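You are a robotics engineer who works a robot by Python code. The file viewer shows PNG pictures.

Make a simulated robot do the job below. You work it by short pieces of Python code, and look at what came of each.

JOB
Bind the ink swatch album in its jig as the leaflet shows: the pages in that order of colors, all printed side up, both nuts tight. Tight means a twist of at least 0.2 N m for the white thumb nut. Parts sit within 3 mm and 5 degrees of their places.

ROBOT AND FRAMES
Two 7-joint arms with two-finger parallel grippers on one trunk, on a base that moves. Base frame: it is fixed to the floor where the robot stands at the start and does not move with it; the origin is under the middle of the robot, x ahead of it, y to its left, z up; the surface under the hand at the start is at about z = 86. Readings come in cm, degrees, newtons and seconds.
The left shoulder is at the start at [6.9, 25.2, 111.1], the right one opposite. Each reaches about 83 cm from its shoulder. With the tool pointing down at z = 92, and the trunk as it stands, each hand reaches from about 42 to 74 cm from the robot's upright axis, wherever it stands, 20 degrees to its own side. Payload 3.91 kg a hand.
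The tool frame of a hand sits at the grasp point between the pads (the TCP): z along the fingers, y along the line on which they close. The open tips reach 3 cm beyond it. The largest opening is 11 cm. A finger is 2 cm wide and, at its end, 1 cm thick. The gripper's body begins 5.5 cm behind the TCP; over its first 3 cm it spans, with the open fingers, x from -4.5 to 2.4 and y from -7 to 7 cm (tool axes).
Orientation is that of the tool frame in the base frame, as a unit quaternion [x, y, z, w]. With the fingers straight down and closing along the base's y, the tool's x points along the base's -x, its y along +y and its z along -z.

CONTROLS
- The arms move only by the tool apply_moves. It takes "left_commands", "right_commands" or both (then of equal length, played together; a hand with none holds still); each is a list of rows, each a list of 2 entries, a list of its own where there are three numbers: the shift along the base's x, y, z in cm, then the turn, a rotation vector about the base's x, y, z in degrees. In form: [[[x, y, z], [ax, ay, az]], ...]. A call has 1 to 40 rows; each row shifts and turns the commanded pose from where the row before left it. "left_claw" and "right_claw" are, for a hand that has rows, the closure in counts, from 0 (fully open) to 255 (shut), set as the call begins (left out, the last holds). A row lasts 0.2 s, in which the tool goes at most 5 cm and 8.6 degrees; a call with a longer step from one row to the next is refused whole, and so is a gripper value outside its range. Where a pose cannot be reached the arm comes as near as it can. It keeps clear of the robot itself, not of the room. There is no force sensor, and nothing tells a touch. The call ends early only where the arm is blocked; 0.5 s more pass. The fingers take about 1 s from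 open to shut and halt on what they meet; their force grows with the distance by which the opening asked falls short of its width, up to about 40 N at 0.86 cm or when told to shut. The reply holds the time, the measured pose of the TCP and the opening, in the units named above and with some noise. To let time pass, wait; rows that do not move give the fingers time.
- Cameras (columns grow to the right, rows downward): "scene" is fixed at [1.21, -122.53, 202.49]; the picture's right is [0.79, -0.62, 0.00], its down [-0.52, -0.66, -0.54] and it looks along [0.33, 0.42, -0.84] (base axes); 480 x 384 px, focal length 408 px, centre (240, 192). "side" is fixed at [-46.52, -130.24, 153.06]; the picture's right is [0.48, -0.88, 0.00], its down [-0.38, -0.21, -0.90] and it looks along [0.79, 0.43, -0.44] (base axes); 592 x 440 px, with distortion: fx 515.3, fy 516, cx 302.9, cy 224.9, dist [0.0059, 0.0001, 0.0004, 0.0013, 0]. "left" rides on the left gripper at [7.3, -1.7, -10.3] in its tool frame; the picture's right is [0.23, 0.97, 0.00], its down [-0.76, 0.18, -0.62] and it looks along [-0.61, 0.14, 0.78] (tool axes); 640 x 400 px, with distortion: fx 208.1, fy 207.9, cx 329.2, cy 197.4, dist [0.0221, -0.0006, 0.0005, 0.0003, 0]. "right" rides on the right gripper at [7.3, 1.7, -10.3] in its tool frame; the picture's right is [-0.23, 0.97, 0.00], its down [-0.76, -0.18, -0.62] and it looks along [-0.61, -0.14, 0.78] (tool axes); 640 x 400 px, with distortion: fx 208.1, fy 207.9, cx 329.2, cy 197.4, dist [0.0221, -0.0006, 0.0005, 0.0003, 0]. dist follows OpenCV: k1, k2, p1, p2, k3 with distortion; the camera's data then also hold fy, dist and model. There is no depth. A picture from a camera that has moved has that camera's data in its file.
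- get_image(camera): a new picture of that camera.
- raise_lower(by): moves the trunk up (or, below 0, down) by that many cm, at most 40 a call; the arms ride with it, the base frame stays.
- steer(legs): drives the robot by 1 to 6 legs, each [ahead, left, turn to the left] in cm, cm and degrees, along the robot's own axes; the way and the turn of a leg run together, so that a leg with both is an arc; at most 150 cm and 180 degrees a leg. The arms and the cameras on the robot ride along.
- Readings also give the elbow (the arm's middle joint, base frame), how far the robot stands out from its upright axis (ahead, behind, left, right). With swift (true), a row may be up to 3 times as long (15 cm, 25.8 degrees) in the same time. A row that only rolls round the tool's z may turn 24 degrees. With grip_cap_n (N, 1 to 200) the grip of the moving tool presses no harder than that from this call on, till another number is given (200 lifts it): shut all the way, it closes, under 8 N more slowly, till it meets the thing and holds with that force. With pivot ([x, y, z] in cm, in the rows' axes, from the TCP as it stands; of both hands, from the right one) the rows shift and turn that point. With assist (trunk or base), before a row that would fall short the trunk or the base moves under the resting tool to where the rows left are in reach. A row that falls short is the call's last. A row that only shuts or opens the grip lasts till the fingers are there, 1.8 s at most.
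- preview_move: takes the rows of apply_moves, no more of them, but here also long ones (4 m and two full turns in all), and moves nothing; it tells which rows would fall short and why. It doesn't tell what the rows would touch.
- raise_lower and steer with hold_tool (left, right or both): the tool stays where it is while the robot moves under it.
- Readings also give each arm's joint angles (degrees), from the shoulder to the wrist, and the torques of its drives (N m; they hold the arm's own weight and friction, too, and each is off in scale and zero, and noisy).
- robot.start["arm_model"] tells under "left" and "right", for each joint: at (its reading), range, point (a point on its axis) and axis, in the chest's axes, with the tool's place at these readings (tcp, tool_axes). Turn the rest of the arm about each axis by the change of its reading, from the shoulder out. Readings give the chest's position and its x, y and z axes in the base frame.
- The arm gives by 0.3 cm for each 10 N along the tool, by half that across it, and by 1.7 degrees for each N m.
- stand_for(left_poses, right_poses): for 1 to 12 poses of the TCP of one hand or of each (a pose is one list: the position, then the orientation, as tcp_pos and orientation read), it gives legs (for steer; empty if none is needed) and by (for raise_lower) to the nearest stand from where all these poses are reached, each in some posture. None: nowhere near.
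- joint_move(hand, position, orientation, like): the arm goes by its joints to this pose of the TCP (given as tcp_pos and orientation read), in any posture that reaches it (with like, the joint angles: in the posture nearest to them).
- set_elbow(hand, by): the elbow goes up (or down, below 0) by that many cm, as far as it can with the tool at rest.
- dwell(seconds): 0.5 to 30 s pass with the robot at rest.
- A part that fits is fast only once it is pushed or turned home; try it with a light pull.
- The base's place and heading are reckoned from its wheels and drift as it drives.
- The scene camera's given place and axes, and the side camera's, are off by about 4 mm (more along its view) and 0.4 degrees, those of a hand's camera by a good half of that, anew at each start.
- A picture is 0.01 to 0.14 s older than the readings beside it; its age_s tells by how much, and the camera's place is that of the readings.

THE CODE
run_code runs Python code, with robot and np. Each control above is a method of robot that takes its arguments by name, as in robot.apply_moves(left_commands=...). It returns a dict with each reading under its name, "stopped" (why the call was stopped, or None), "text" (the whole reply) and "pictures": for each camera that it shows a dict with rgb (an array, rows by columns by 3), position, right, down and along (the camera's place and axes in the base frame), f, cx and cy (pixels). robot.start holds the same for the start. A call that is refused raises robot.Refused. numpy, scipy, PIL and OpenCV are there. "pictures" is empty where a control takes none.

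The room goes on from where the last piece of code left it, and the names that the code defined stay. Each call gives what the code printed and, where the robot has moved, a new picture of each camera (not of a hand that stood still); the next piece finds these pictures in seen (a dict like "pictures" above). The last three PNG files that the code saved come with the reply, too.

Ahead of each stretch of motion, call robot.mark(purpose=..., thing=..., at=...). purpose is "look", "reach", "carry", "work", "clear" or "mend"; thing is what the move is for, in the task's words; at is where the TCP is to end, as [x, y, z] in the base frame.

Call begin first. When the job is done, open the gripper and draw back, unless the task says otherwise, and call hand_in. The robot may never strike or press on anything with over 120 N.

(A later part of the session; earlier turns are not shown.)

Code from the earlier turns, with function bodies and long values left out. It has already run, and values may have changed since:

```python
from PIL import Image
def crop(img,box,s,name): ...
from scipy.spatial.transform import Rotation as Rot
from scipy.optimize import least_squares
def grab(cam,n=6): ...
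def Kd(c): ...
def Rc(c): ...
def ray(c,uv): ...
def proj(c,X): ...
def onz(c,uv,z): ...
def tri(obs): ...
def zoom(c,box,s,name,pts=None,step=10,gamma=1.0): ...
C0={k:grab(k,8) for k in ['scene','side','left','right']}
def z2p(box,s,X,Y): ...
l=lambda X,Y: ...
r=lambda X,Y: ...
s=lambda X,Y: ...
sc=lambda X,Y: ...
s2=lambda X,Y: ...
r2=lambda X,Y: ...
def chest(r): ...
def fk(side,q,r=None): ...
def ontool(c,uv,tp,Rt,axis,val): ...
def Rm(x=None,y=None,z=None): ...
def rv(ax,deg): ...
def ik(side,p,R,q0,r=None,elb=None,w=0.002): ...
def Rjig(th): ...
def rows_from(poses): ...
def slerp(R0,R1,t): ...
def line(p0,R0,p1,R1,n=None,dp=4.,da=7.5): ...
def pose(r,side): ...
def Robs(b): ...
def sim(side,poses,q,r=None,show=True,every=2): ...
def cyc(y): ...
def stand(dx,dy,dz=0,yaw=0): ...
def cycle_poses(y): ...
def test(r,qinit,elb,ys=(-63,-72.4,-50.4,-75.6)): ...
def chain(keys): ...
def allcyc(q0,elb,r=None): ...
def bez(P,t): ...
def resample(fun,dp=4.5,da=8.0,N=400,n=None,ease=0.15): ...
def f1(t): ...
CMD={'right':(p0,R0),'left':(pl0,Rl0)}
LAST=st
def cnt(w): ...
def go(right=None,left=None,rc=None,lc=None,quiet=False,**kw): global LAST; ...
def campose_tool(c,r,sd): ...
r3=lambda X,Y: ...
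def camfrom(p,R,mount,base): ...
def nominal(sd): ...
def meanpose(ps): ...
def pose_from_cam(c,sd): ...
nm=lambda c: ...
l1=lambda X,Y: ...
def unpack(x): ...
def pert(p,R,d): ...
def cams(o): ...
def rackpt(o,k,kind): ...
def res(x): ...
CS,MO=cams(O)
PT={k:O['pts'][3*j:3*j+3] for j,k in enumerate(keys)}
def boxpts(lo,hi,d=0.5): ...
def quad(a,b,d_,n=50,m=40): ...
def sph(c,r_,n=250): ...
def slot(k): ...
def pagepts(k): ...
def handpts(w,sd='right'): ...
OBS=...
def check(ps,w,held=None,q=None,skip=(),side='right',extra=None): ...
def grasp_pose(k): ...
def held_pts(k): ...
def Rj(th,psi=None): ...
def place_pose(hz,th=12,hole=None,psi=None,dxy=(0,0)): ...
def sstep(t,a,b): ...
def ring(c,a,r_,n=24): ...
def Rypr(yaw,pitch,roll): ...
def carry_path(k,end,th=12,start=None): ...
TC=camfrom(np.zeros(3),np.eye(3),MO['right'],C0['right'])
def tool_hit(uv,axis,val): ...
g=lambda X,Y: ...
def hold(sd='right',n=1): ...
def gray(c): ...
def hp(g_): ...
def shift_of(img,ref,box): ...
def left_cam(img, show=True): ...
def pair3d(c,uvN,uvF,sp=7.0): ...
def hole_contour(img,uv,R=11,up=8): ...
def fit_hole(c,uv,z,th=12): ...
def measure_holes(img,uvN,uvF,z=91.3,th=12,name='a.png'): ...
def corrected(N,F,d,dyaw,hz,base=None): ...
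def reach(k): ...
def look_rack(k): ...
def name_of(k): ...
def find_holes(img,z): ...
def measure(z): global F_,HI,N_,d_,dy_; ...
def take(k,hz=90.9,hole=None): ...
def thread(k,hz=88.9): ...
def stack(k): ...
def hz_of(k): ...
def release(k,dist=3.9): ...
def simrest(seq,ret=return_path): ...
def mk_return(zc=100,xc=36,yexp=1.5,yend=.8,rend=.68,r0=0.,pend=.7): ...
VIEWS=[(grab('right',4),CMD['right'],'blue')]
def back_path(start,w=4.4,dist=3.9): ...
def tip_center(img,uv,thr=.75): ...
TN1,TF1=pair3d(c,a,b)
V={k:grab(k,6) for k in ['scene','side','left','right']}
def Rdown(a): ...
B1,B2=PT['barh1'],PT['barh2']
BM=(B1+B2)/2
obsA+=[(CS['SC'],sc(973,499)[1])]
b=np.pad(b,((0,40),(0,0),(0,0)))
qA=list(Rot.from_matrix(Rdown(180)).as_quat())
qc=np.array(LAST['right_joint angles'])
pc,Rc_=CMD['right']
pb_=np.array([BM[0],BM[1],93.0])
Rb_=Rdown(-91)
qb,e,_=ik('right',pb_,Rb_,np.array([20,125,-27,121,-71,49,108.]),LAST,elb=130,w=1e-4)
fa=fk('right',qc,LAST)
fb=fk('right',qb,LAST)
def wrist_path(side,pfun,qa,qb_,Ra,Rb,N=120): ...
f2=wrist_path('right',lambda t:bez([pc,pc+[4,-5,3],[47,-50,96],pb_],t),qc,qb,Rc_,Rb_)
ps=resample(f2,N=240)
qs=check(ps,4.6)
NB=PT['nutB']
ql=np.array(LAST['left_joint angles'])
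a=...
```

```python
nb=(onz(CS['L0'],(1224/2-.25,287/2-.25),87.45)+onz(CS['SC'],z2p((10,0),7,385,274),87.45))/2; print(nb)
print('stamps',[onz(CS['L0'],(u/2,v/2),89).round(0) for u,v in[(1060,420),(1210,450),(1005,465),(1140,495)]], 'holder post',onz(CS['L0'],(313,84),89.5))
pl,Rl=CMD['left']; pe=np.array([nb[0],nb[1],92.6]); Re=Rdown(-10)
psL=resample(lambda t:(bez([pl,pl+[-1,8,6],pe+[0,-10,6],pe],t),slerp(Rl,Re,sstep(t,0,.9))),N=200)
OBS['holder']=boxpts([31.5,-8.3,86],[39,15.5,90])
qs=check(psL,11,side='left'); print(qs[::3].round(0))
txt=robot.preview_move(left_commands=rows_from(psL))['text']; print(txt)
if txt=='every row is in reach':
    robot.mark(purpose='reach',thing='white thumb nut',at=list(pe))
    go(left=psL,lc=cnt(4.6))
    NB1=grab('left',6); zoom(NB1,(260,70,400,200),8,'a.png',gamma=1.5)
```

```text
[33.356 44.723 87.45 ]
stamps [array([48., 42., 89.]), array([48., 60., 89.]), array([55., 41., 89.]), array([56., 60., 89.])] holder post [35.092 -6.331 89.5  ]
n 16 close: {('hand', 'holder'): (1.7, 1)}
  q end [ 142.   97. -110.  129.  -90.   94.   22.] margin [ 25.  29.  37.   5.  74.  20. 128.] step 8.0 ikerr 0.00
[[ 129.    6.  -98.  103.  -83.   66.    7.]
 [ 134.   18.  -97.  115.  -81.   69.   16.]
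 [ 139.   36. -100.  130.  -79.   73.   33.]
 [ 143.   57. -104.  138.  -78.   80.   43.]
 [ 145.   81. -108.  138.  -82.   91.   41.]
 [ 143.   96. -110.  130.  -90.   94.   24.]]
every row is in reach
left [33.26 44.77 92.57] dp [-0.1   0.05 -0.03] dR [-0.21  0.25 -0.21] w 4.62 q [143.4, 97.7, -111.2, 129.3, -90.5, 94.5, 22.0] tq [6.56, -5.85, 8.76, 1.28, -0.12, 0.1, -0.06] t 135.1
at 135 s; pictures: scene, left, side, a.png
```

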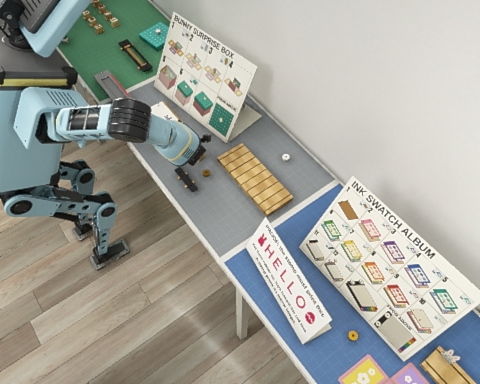

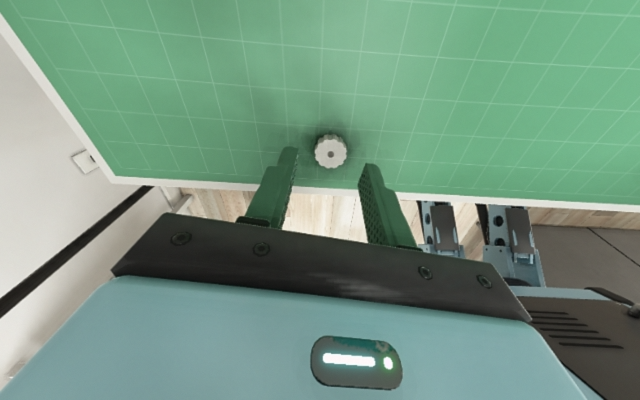

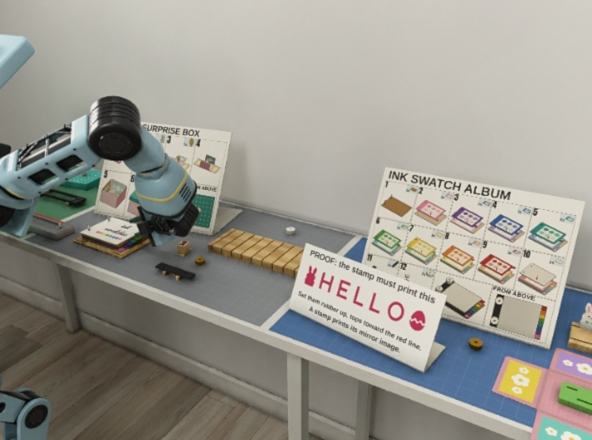

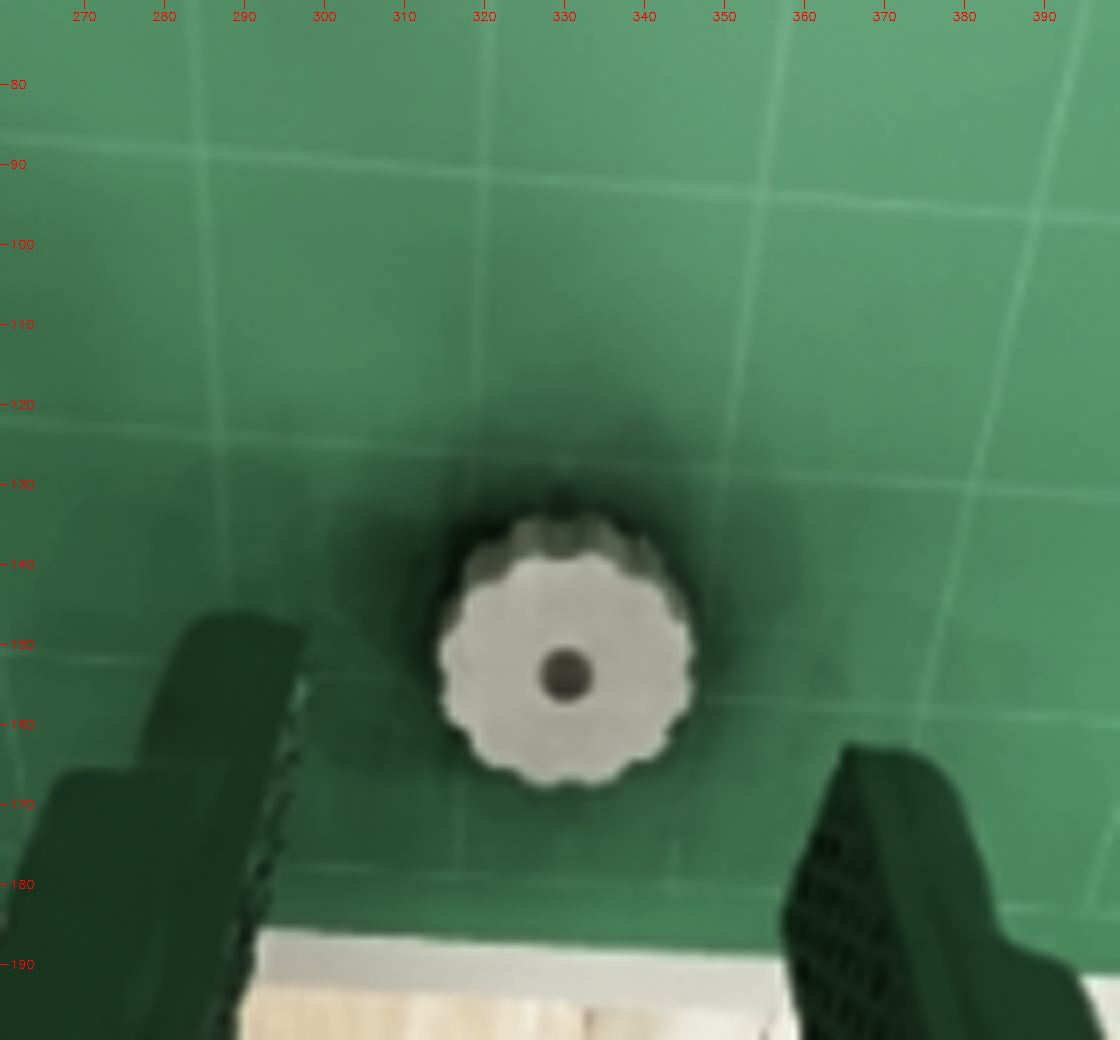

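```python
TCL=camfrom(np.zeros(3),np.eye(3),MO['left'],C0['left'])
def thit(c,uv,axis,val):
    v=ray(c,uv); o=c['position']; return o+v*(val-o[axis])/v[axis]
gl=lambda X,Y:z2p((260,70),8,X,Y)
print('L fingers x=1',thit(TCL,gl(308,626),0,1),thit(TCL,gl(846,743),0,1),'far corner',thit(TCL,gl(782,915),2,2.75))
print('R fingers x=1',thit(TC,g(466,682),0,1),thit(TC,g(610,650),0,1),'far corner',thit(TC,g(503,815),2,2.75))
def dark_center(img,uv,R=6):
    x0,y0=int(round(uv[0]))-R,int(round(uv[1]))-R
    p=img['rgb'][y0:y0+2*R+1,x0:x0+2*R+1].astype(float).mean(2)
    bg=np.median(np.concatenate([p[0],p[-1],p[:,0],p[:,-1]])); w=np.clip((bg-p)/(bg-p.min())*1.6-.3,0,1)
    yy,xx=np.mgrid[:2*R+1,:2*R+1]; return np.array([x0+(w*xx).sum()/w.sum(),y0+(w*yy).sum()/w.sum()])
from scipy.ndimage import map_coordinates
def nut_outline(img,c,X,z=None):
    # radius of the bright top face round the tool-frame point X
    g_=img['rgb'].astype(float).min(2); rr=np.arange(.7,1.8,.01); out=[]
    for a in np.radians(np.arange(0,360,3)):
        uv=proj(c,X+np.stack([rr*np.cos(a),rr*np.sin(a),0*rr],1)); v=map_coordinates(g_,[uv[:,1],uv[:,0]],order=3)
        d=np.gradient(v); out.append(rr[np.argmin(d)])
    out=np.array(out); a=np.radians(np.arange(0,360,3)); f=lambda k:(out*np.exp(1j*k*a)).mean()*2
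    return out.mean(),np.percentile(out,90),np.array([f(1).real,f(1).imag]),abs(f(12)),np.degrees(np.angle(f(12)))/12
uvh=dark_center(NB1,gl(566,675)); 
for zt in (5.05,5.15,5.25):
    X=thit(TCL,uvh,2,zt); print(X,nut_outline(NB1,TCL,X))
p,R=meanpose([CMD['left'],pose(LAST,'left'),pose_from_cam(NB1,'left')]); cL=camfrom(p,R,MO['left'],C0['left'])
print(p,tri([(cL,uvh),(CS['L0'],(1224/2-.25,287/2-.25)),(CS['SC'],z2p((10,0),7,385,274))]))
# table height from the mat grid spacing
zoom(C0['left'],(590,125,630,160),20,'a.png',step=5)
```

```text
L fingers x=1 [ 1.    -2.415  2.816] [1.    2.306 2.753] far corner [-0.867  2.324  2.75 ]
R fingers x=1 [ 1.    -1.05   2.762] [1.    0.979 2.785] far corner [-1.259 -1.12   2.75 ]
[-0.051  0.058  5.05 ] (np.float64(1.2705000000000004), np.float64(1.3000000000000005), array([ 0.018, -0.005]), np.float64(0.04462302654684708), np.float64(1.1105247141712027))
[-0.1    0.069  5.15 ] (np.float64(1.2780000000000007), np.float64(1.3100000000000005), array([ 0.017, -0.005]), np.float64(0.04597233555861856), np.float64(1.0798210567149178))
[-0.149  0.081  5.25 ] (np.float64(1.286833333333334), np.float64(1.3200000000000005), array([ 0.018, -0.006]), np.float64(0.04584015630533516), np.float64(1.0491283081706155))
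[33.28  44.732 92.579] (array([33.335, 44.637, 87.518]), [array([ 0.6, -1.5]), array([ 0.5, -0.2]), array([ 0.1, -0. ])])
at 135 s; pictures: a.png
```

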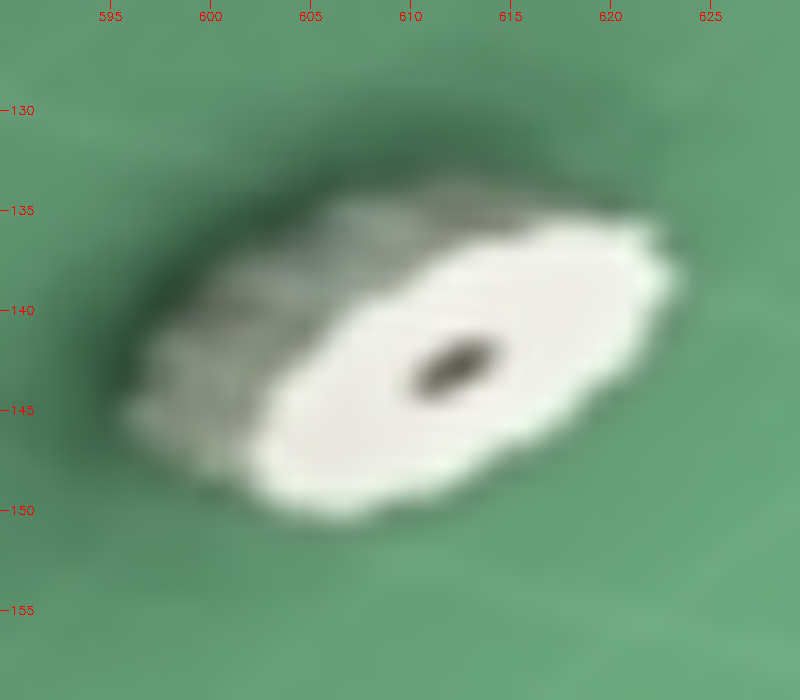

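```python
robot.mark(purpose='reach',thing='clamp bar',at=list(pb_))
go(right=ps,rc=cnt(4.6))
BB=grab('right',6); zoom(BB,(250,50,410,240),6,'a.png',gamma=.6)
```

```text
right [ 34.24 -49.34  93.03] dp [0.15 0.14 0.03] dR [0.08 0.24 0.03] w 4.6 q [25.3, 131.6, -27.4, 121.3, -60.2, 46.8, 100.8] tq [8.03, 12.85, 5.05, -3.58, -0.24, -0.08, 0.28] t 139.3
at 139 s; pictures: scene, right, side, a.png
```

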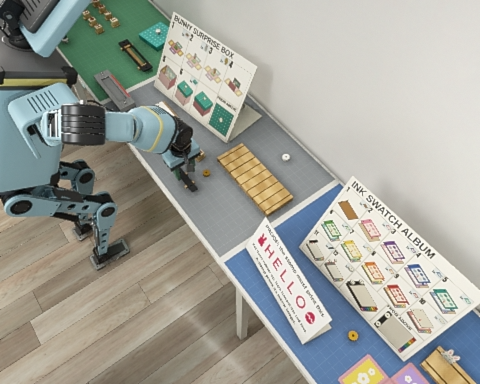

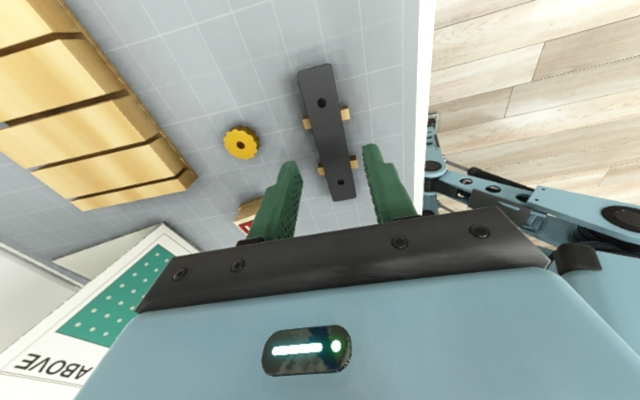

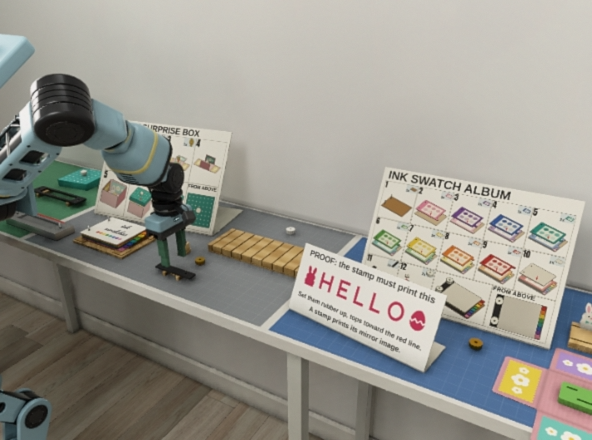

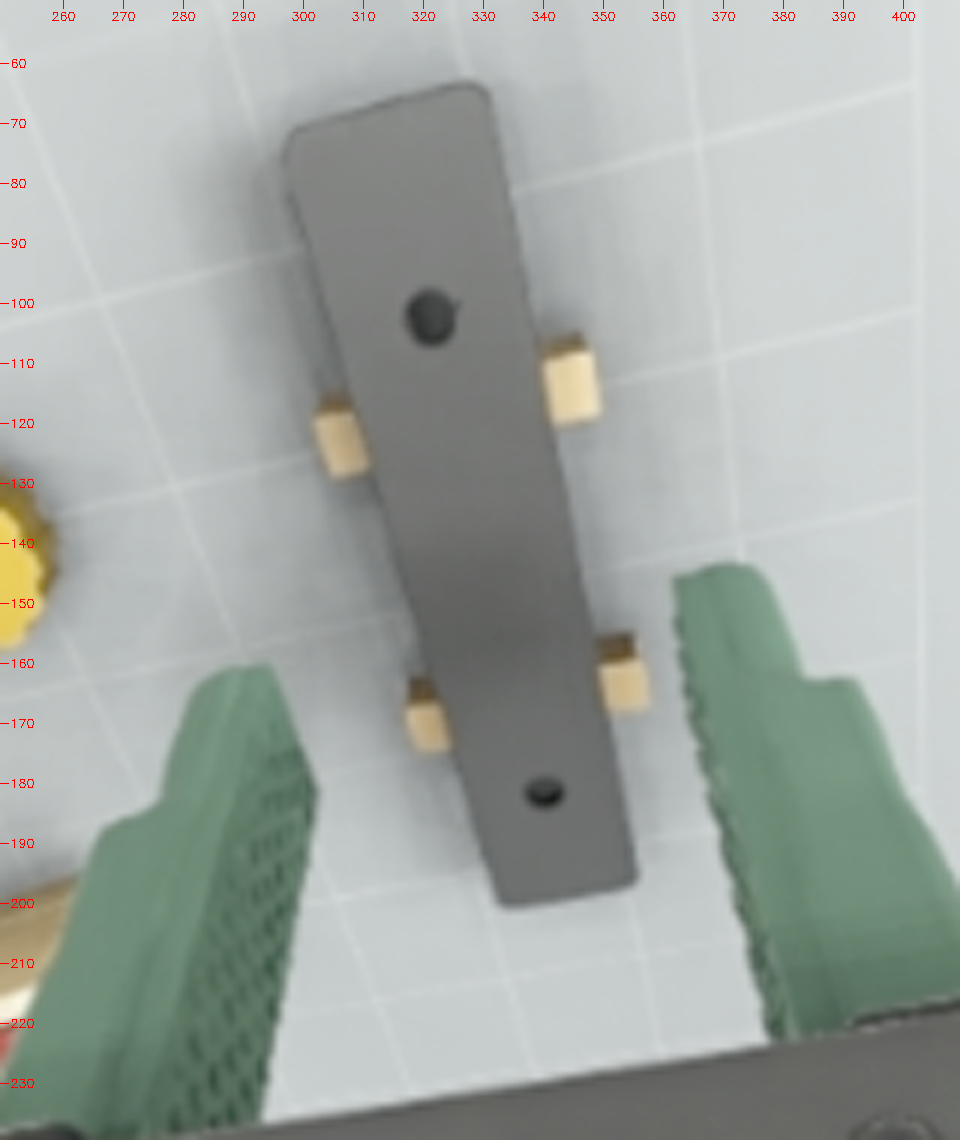

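```python
gb=lambda X,Y:z2p((250,50),6,X,Y)
def pair_tool(c,u1,u2,sp=7.0):
    zs=np.linspace(0,12,241); d=[np.linalg.norm(thit(c,u1,2,z)-thit(c,u2,2,z)) for z in zs]
    z=np.interp(sp,d,zs); return thit(c,u1,2,z),thit(c,u2,2,z)
h1,h2=dark_center(BB,gb(431,317),7),dark_center(BB,gb(544,792),6); print(h1,h2,gb(431,317),gb(544,792))
A_,B_=pair_tool(TC,h1,h2); print(A_,B_,(A_+B_)/2,np.degrees(np.arctan2(*(A_-B_)[[1,0]])))
z_=A_[2]
for XY in [(290,190),(405,575),(497,900),(493,110),(590,590),(637,870),(380,103),(570,897)]: print(thit(TC,gb(*XY),2,z_))
for XY in [(315,418),(545,357),(555,425),(600,660),(405,705)]: print('peg',thit(TC,gb(*XY),2,z_+.2))
print('hole dia',thit(TC,gb(407,320),2,z_)-thit(TC,gb(456,314),2,z_))
```

```text
[321.296 102.685] [340.348 181.937] (321.3333333333333, 102.33333333333334) (340.1666666666667, 181.5)
[3.528 0.137 5.581] [-3.472  0.115  5.581] [0.028 0.126 5.581] 0.17728071112886173
[ 5.191 -1.057  5.581]
[ 0.479 -1.022  5.581]
[-5.332 -1.062  5.581]
[5.409 1.324 5.581]
[-0.311  1.375  5.581]
[-5.242  1.262  5.581]
[5.75  0.154 5.581]
[-5.544  0.112  5.581]
peg [ 2.688 -1.601  5.781]
peg [2.74  1.371 5.781]
peg [1.907 1.333 5.781]
peg [-1.502  1.323  5.781]
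peg [-1.572 -1.597  5.781]
hole dia [ 0.069 -0.583  0.   ]
at 139 s; pictures: none, as the robot has not moved
```

```python
p,R=CMD['right']; pe=p+R@np.array([0.04,0.15,0]); pe[2]=89.7
robot.mark(purpose='reach',thing='clamp bar',at=list(pe))
go(right=resample(lambda t:(p+(pe-p)*np.array([min(1,t*1.6),min(1,t*1.6),t]),R),dp=1.4,ease=.3,N=50))
go(right=hold(),rc=255,grip_cap_n=25)
BB2=grab('right',6); zoom(BB2,(250,40,410,240),6,'a.png',gamma=.6)
h1,h2=[dark_center(BB2,proj(TC,[x,0,2.3])[0],8) for x in(3.5,-3.5)]; print(h1,h2,pair_tool(TC,h1,h2))
```

```text
right [ 34.1  -49.5   89.69] dp [ 0.17  0.01 -0.01] dR [0.16 0.32 0.19] w 4.6 q [19.9, 129.7, -27.3, 121.3, -64.4, 42.1, 103.6] tq [9.06, 12.52, 4.64, -3.07, -0.17, -0.13, 0.24] t 140.4
right [ 34.09 -49.49  89.71] dp [0.16 0.02 0.01] dR [0.16 0.32 0.19] w 2.32 q [20.0, 129.7, -27.3, 121.3, -64.4, 42.1, 103.6] tq [8.89, 12.27, 4.55, -3.32, -0.15, -0.02, 0.19] t 141.8
[317.248 120.009] [340.154 206.498] (array([ 3.423, -0.036,  2.297]), array([-3.577, -0.059,  2.297]))
at 142 s; pictures: scene, right, side, a.png
```

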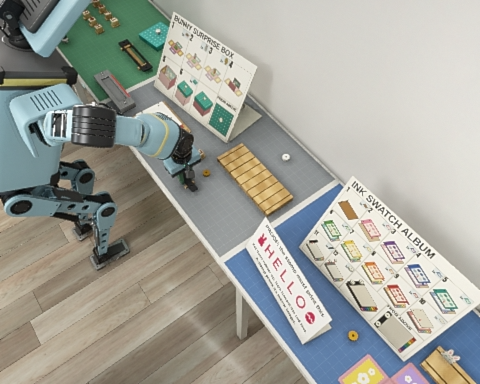

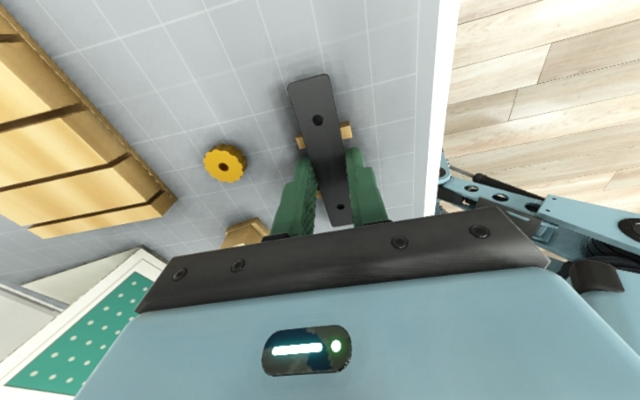

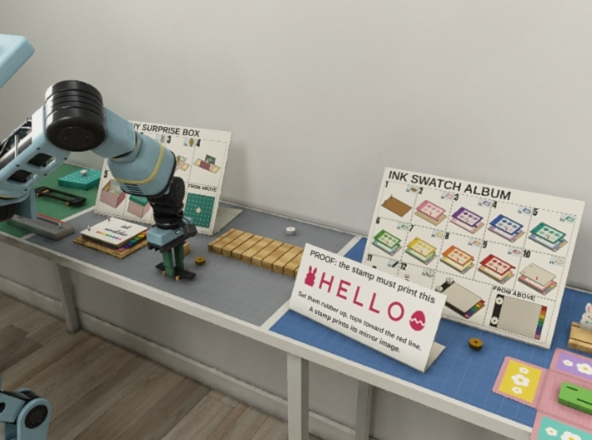

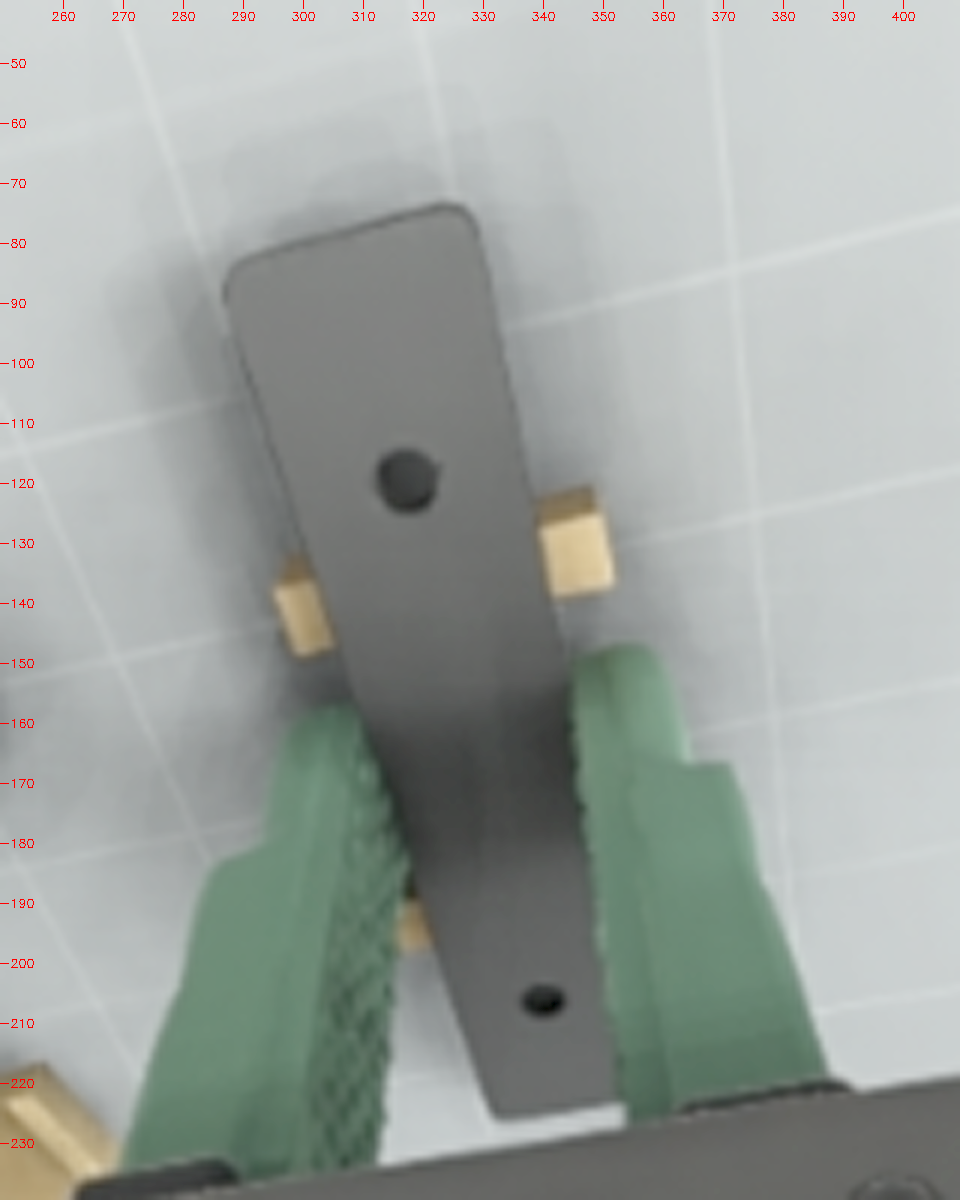

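```python
TN,TF=TN1*[1,1,0]+[0,0,90.33],TF1*[1,1,0]+[0,0,90.33]; MID=(TN+TF)/2; PSJ=np.degrees(np.arctan2(*(TF-TN)[[1,0]])); print(MID,PSJ)
p,R=CMD['right']; Re=Rdown(PSJ); pe=np.array([MID[0]+.05,MID[1]-2.3,94.0])
cp=resample(lambda t:(bez([p,p+[0,0,7],p+[1,3,7],pe+[-1,-8,2.5],pe],t),slerp(R,Re,sstep(t,.2,.95))),dp=4,N=200)
BARP=boxpts([-5.8,-1.2,2.15],[5.7,1.2,2.6])
qs=check(cp,2.4,BARP); print(qs[::3].round(0))
txt=robot.preview_move(right_commands=rows_from(cp+line(pe,Re,pe+[0,2.3,-2],Re)[1:]))['text']; print(txt)
if txt=='every row is in reach':
    robot.mark(purpose='carry',thing='clamp bar',at=list(pe))
    go(right=cp)
    BB3=grab('right',6); zoom(BB3,(230,40,400,240),6,'a.png',pts=[proj(TC,(T-pe)@Re)[0] for T in(TN,TF)])
```

```text
[ 40.833 -15.757  90.33 ] -1.2610591928420503
n 16 close: {('hand', 'bar'): (0.1, 1), ('hand', 'table'): (0.5, 0), ('held', 'bar'): (0.1, 0), ('held', 'table'): (0.9, 0), ('hand', 'posts'): (2.2, 16), ('hand', 'album'): (1.8, 16), ('held', 'posts'): (1.4, 16), ('held', 'album'): (2.2, 16)}
  q end [-18. 147.  43. 125. -68.  56.  71.] margin [ 48.   0. 104.  14.  96.  59.  68.] step 8.0 ikerr 0.00
[[ 20. 130. -28. 122. -64.  42. 104.]
 [ 26. 134. -23. 124. -59.  49. 100.]
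 [ 22. 133. -11. 128. -61.  52.  89.]
 [ 13. 134.   3. 130. -62.  53.  77.]
 [  2. 140.  19. 130. -62.  51.  66.]
 [-16. 147.  40. 126. -67.  55.  69.]]
every row is in reach
right [ 41.   -18.18  93.94] dp [ 0.12 -0.12 -0.06] dR [ 0.11 -0.12 -0.23] w 2.32 q [-24.3, 142.1, 50.6, 125.1, -73.3, 62.9, 74.7] tq [15.92, 1.64, 6.35, -2.99, -0.12, -0.13, 0.3] t 145.5
at 145 s; pictures: scene, right, side, a.png
```

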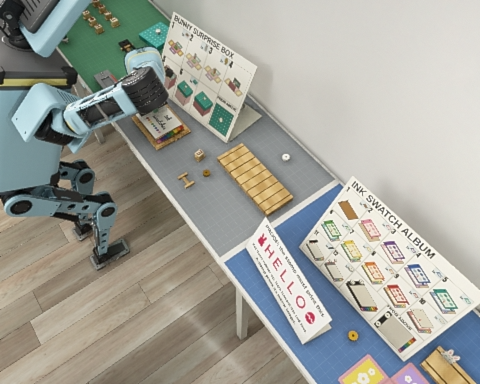

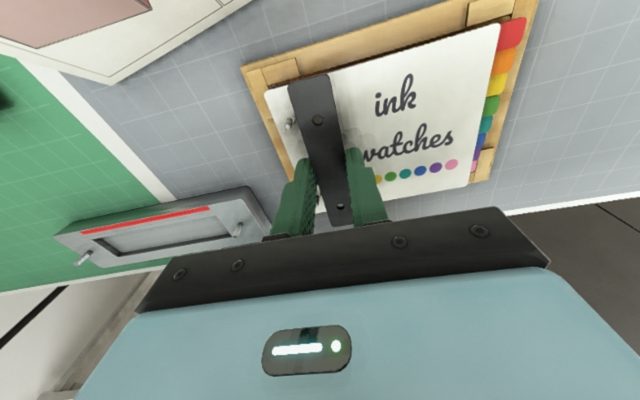

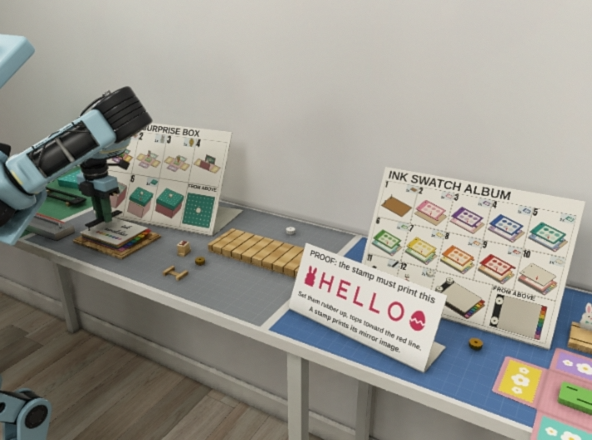

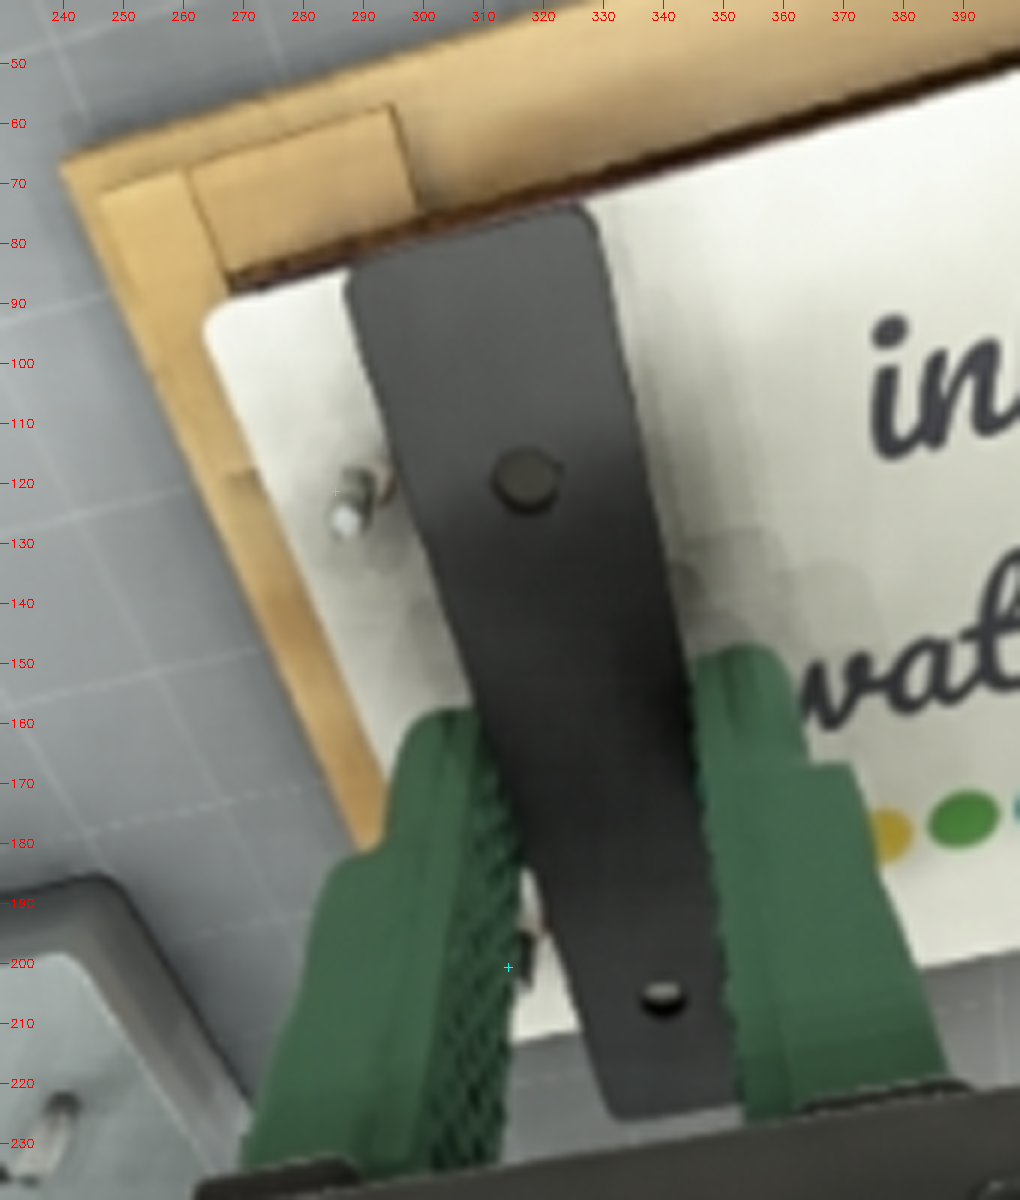

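```python
gb=lambda X,Y:z2p((230,40),6,X,Y)
zt=93.97-90.33
tF=thit(TC,gb(345,520),2,zt); print('tipF',tF, 'base F',thit(TC,gb(372,484),2,zt+1.2),'base N',thit(TC,gb(520,928),2,zt+1.2),'tipN~',thit(TC,gb(515,975),2,zt))
zj=93.97-86.7
a,b,c_=[thit(TC,gb(*u),2,zj) for u in[(58,160),(565,0),(368,850)]]; print(a,b,c_,np.degrees(np.arctan2(-(b-a)[0],(b-a)[1])),np.degrees(np.arctan2(*(a-c_)[[1,0]])))
h1,h2=gb(526,481),gb(663,1000); print('bar holes',pair_tool(TC,h1,h2))
pj_=thit(TC,gb(58,160),2,zj); print('jig fl corner base',CMD['right'][0]+CMD['right'][1]@pj_,PT['jig fl'])
zoom(BB3,(300,180,350,220),20,'a.png',step=5,gamma=.7); zoom(BB3,(270,105,330,140),18,'b.png',step=5,gamma=.8)
```

```text
tipF [ 3.086 -2.295  3.64 ] base F [ 3.06  -2.166  4.84 ] base N [-3.79  -2.242  4.84 ] tipN~ [-3.728 -2.237  3.64 ]
[ 6.801 -5.109  7.27 ] [6.89  1.128 7.27 ] [-3.368 -4.916  7.27 ] -0.8220236653524998 -1.0858894259430358
bar holes (array([ 3.434, -0.039,  2.328]), array([-3.566, -0.068,  2.328]))
jig fl corner base [ 47.794 -13.098  86.73 ] [ 48.113 -13.089  86.671]
at 145 s; pictures: a.png, b.png
```

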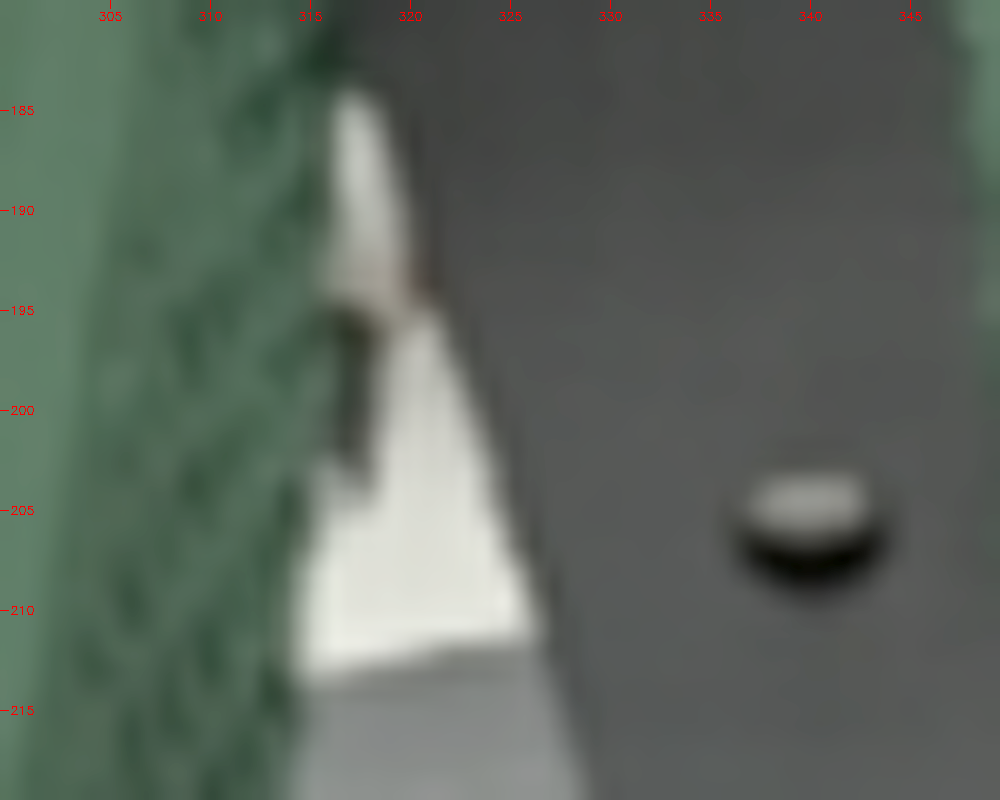

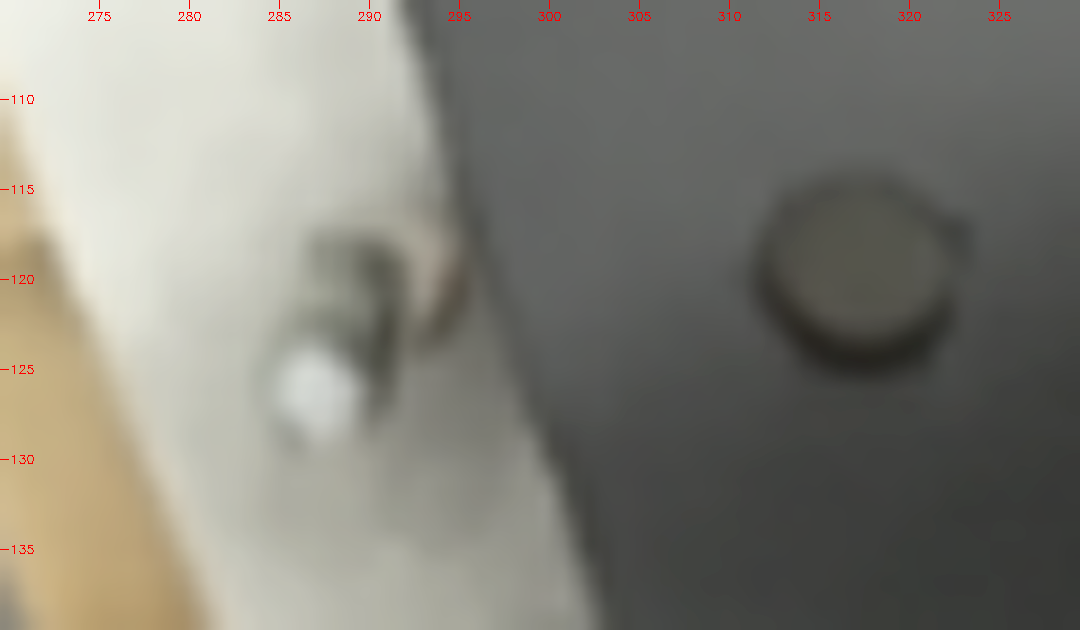

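```python
p,R=CMD['right']; pe=p+R@np.array([-0.348,-2.21,0])+[0,0,-0.72]; Re=rv([0,0,1],0.7)@R
robot.mark(purpose='carry',thing='clamp bar',at=list(pe))
go(right=resample(lambda t:(p+(pe-p)*np.array([t,t,t*t]),slerp(R,Re,t)),dp=1.2,ease=.3,N=50))
BB4=grab('right',6)
zt=3.64-.72
pp=[proj(TC,[3.434,-.039,zt])[0],proj(TC,[-3.566,-.068,zt])[0]]
a=zoom(BB4,(302,105,332,135),20,None,step=5,gamma=.7,pts=pp); b=zoom(BB4,(325,190,355,220),20,None,step=5,gamma=.7,pts=pp); Image.fromarray(np.hstack([a,b])).save('a.png')
zoom(BB4,(230,40,400,240),6,'b.png')
```

```text
right [ 40.74 -15.91  93.21] dp [ 0.16 -0.07 -0.07] dR [ 0.11 -0.   -0.01] w 2.32 q [-30.9, 143.2, 57.3, 124.6, -76.6, 66.1, 78.7] tq [16.42, 1.13, 6.64, -2.36, -0.15, -0.14, 0.22] t 146.6
at 147 s; pictures: scene, right, side, a.png, b.png
```

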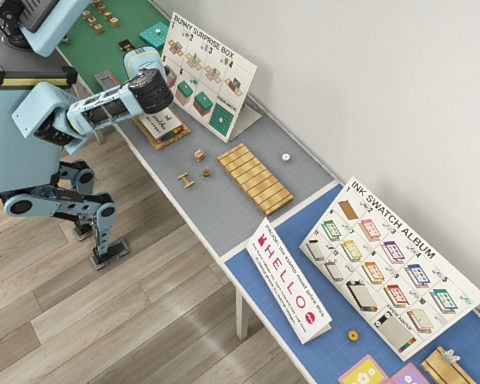

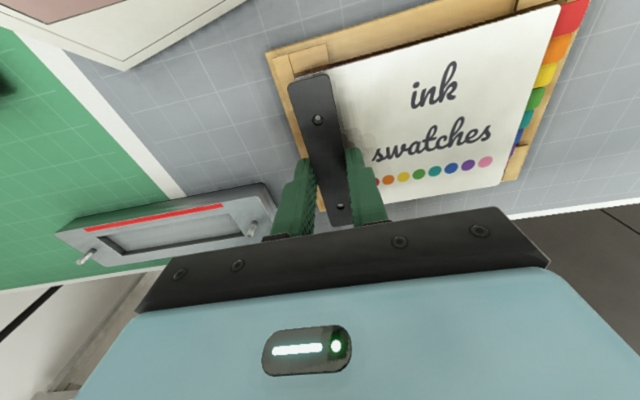

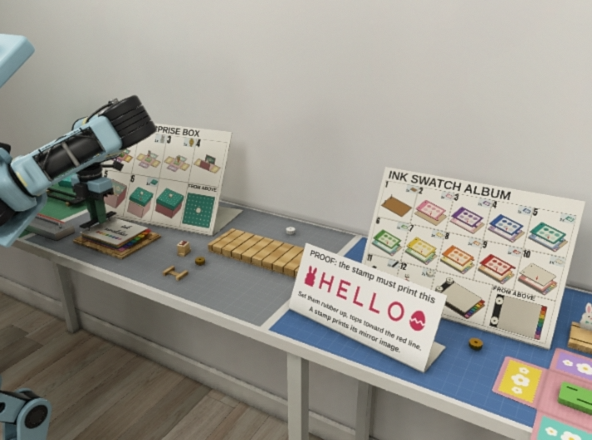

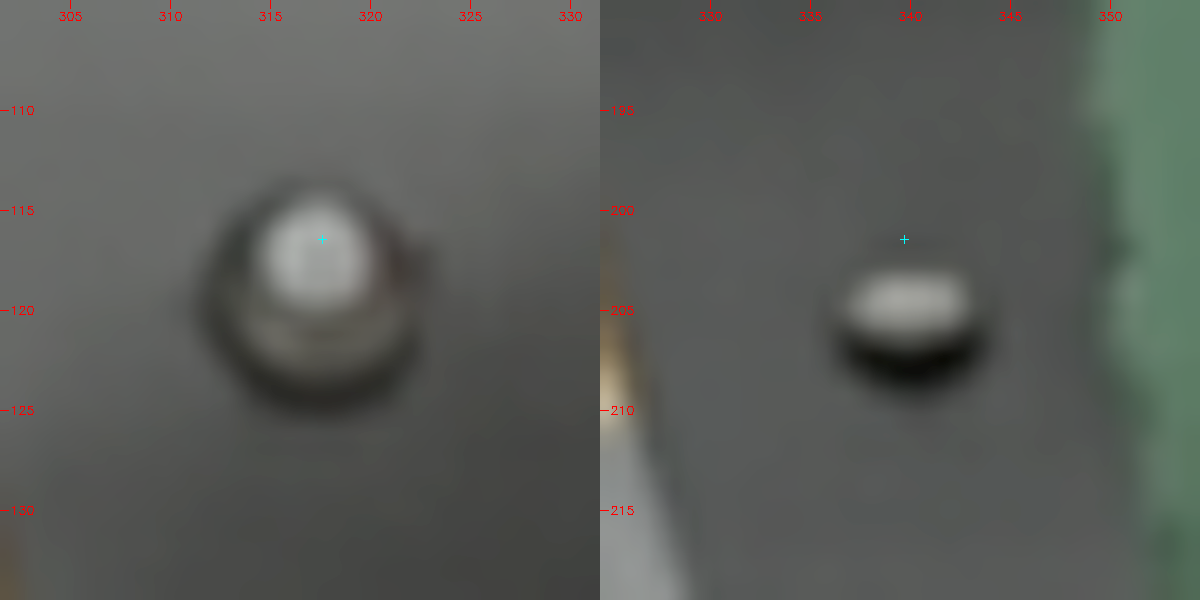

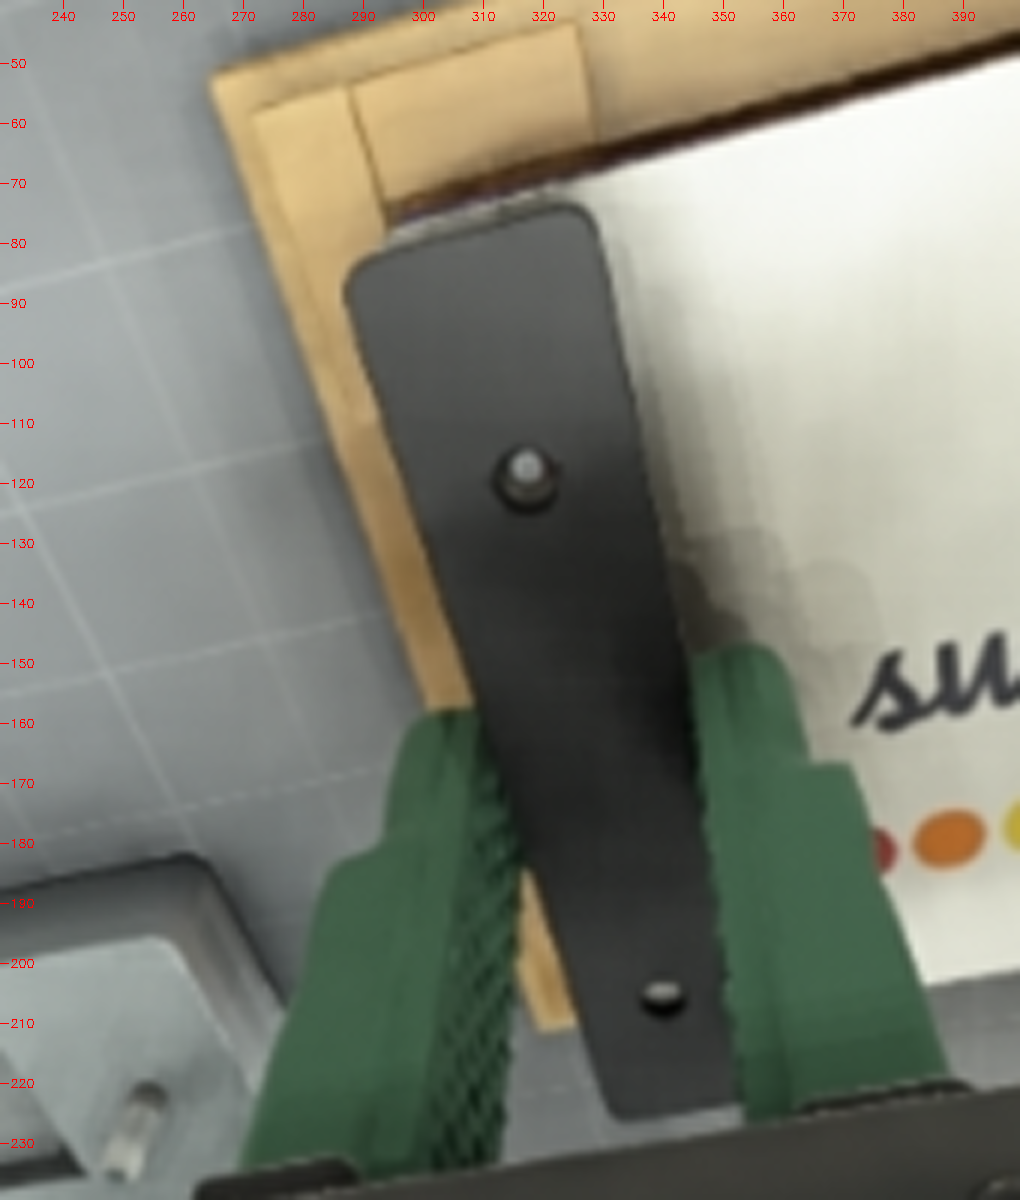

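```python
zj=93.25-86.7
a,c_=[thit(TC,gb(*u),2,zj) for u in[(210,78),(542,1030)]]; print(a,c_,np.degrees(np.arctan2(*(a-c_)[[1,0]])))
tF=thit(TC,(317.3,117.3),2,2.92); print(tF)
p,R=CMD['right']; sh=R@np.array([tF[0]-3.434,tF[1]+.039,0])*.8
ts=[(p+sh+[0,0,-d],R) for d in(.15,.45,.8,1.08)]
robot.mark(purpose='carry',thing='clamp bar',at=list(ts[-1][0]))
go(right=[CMD['right']]+ts)
BB5=grab('right',6); zoom(BB5,(250,50,400,240),6,'a.png',gamma=.7)
```

```text
[ 7.138 -2.826  6.55 ] [-7.386 -2.915  6.55 ] 0.35238412688589416
[ 3.392 -0.071  2.92 ]
right [ 40.8  -15.77  92.16] dp [ 0.25  0.04 -0.04] dR [ 0.11 -0.   -0.01] w 2.32 q [-35.8, 141.8, 61.1, 124.7, -80.1, 68.8, 80.3] tq [15.67, 1.47, 6.88, -2.17, -0.29, -0.14, 0.28] t 147.8
at 148 s; pictures: scene, right, side, a.png
```

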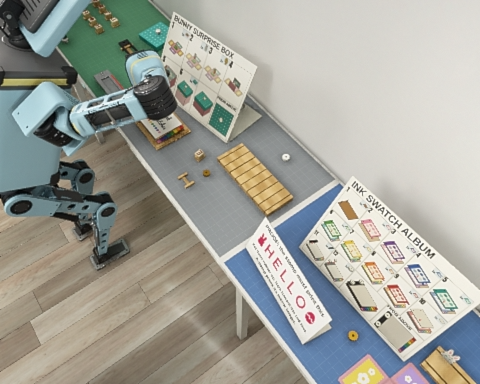

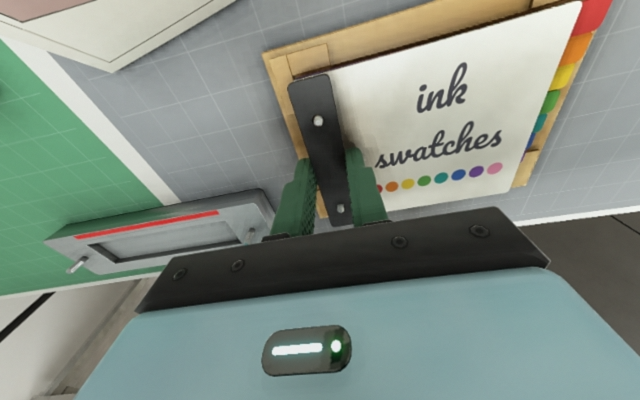

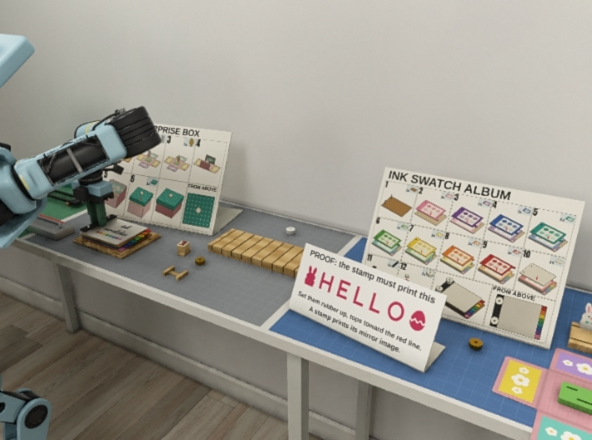

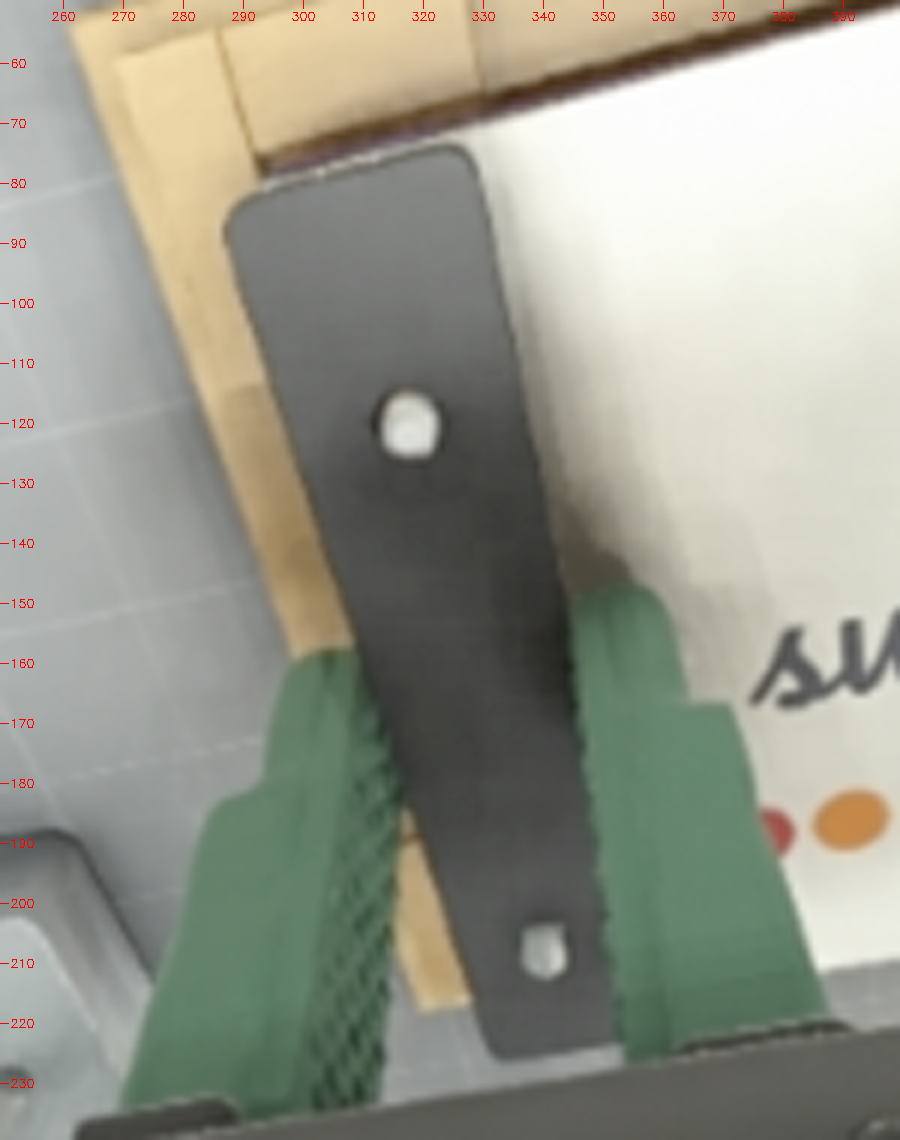

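```python
NA=tri(obsA)[0]
print(robot.preview_move(right_commands=rows_from([CMD['right'],(np.array([48,-35,100.]),Rdown(30)),(np.array([NA[0],NA[1],93]),Rdown(90))]))['text'])
V={k:grab(k,4) for k in ['scene','side']}
zoom(V['scene'],(0,60,200,300),5,'a.png',step=20); zoom(V['side'],(0,200,200,440),5,'b.png',step=20,gamma=.7)
zoom(NB1,(380,170,640,400),4,'c.png',step=20)
```

```text
right hand would fall short: row 2 (row 2: joint 2 at its end (1 is at the shoulder); short by 8.3 cm and 15.0 degrees; no clear posture reaches the last pose from here; it does with the base 20.0 cm ahead and 0.0 to the left; with assist the robot looks for a place from which the rows are in reach)
at 148 s; pictures: scene, side, a.png, b.png, c.png
```

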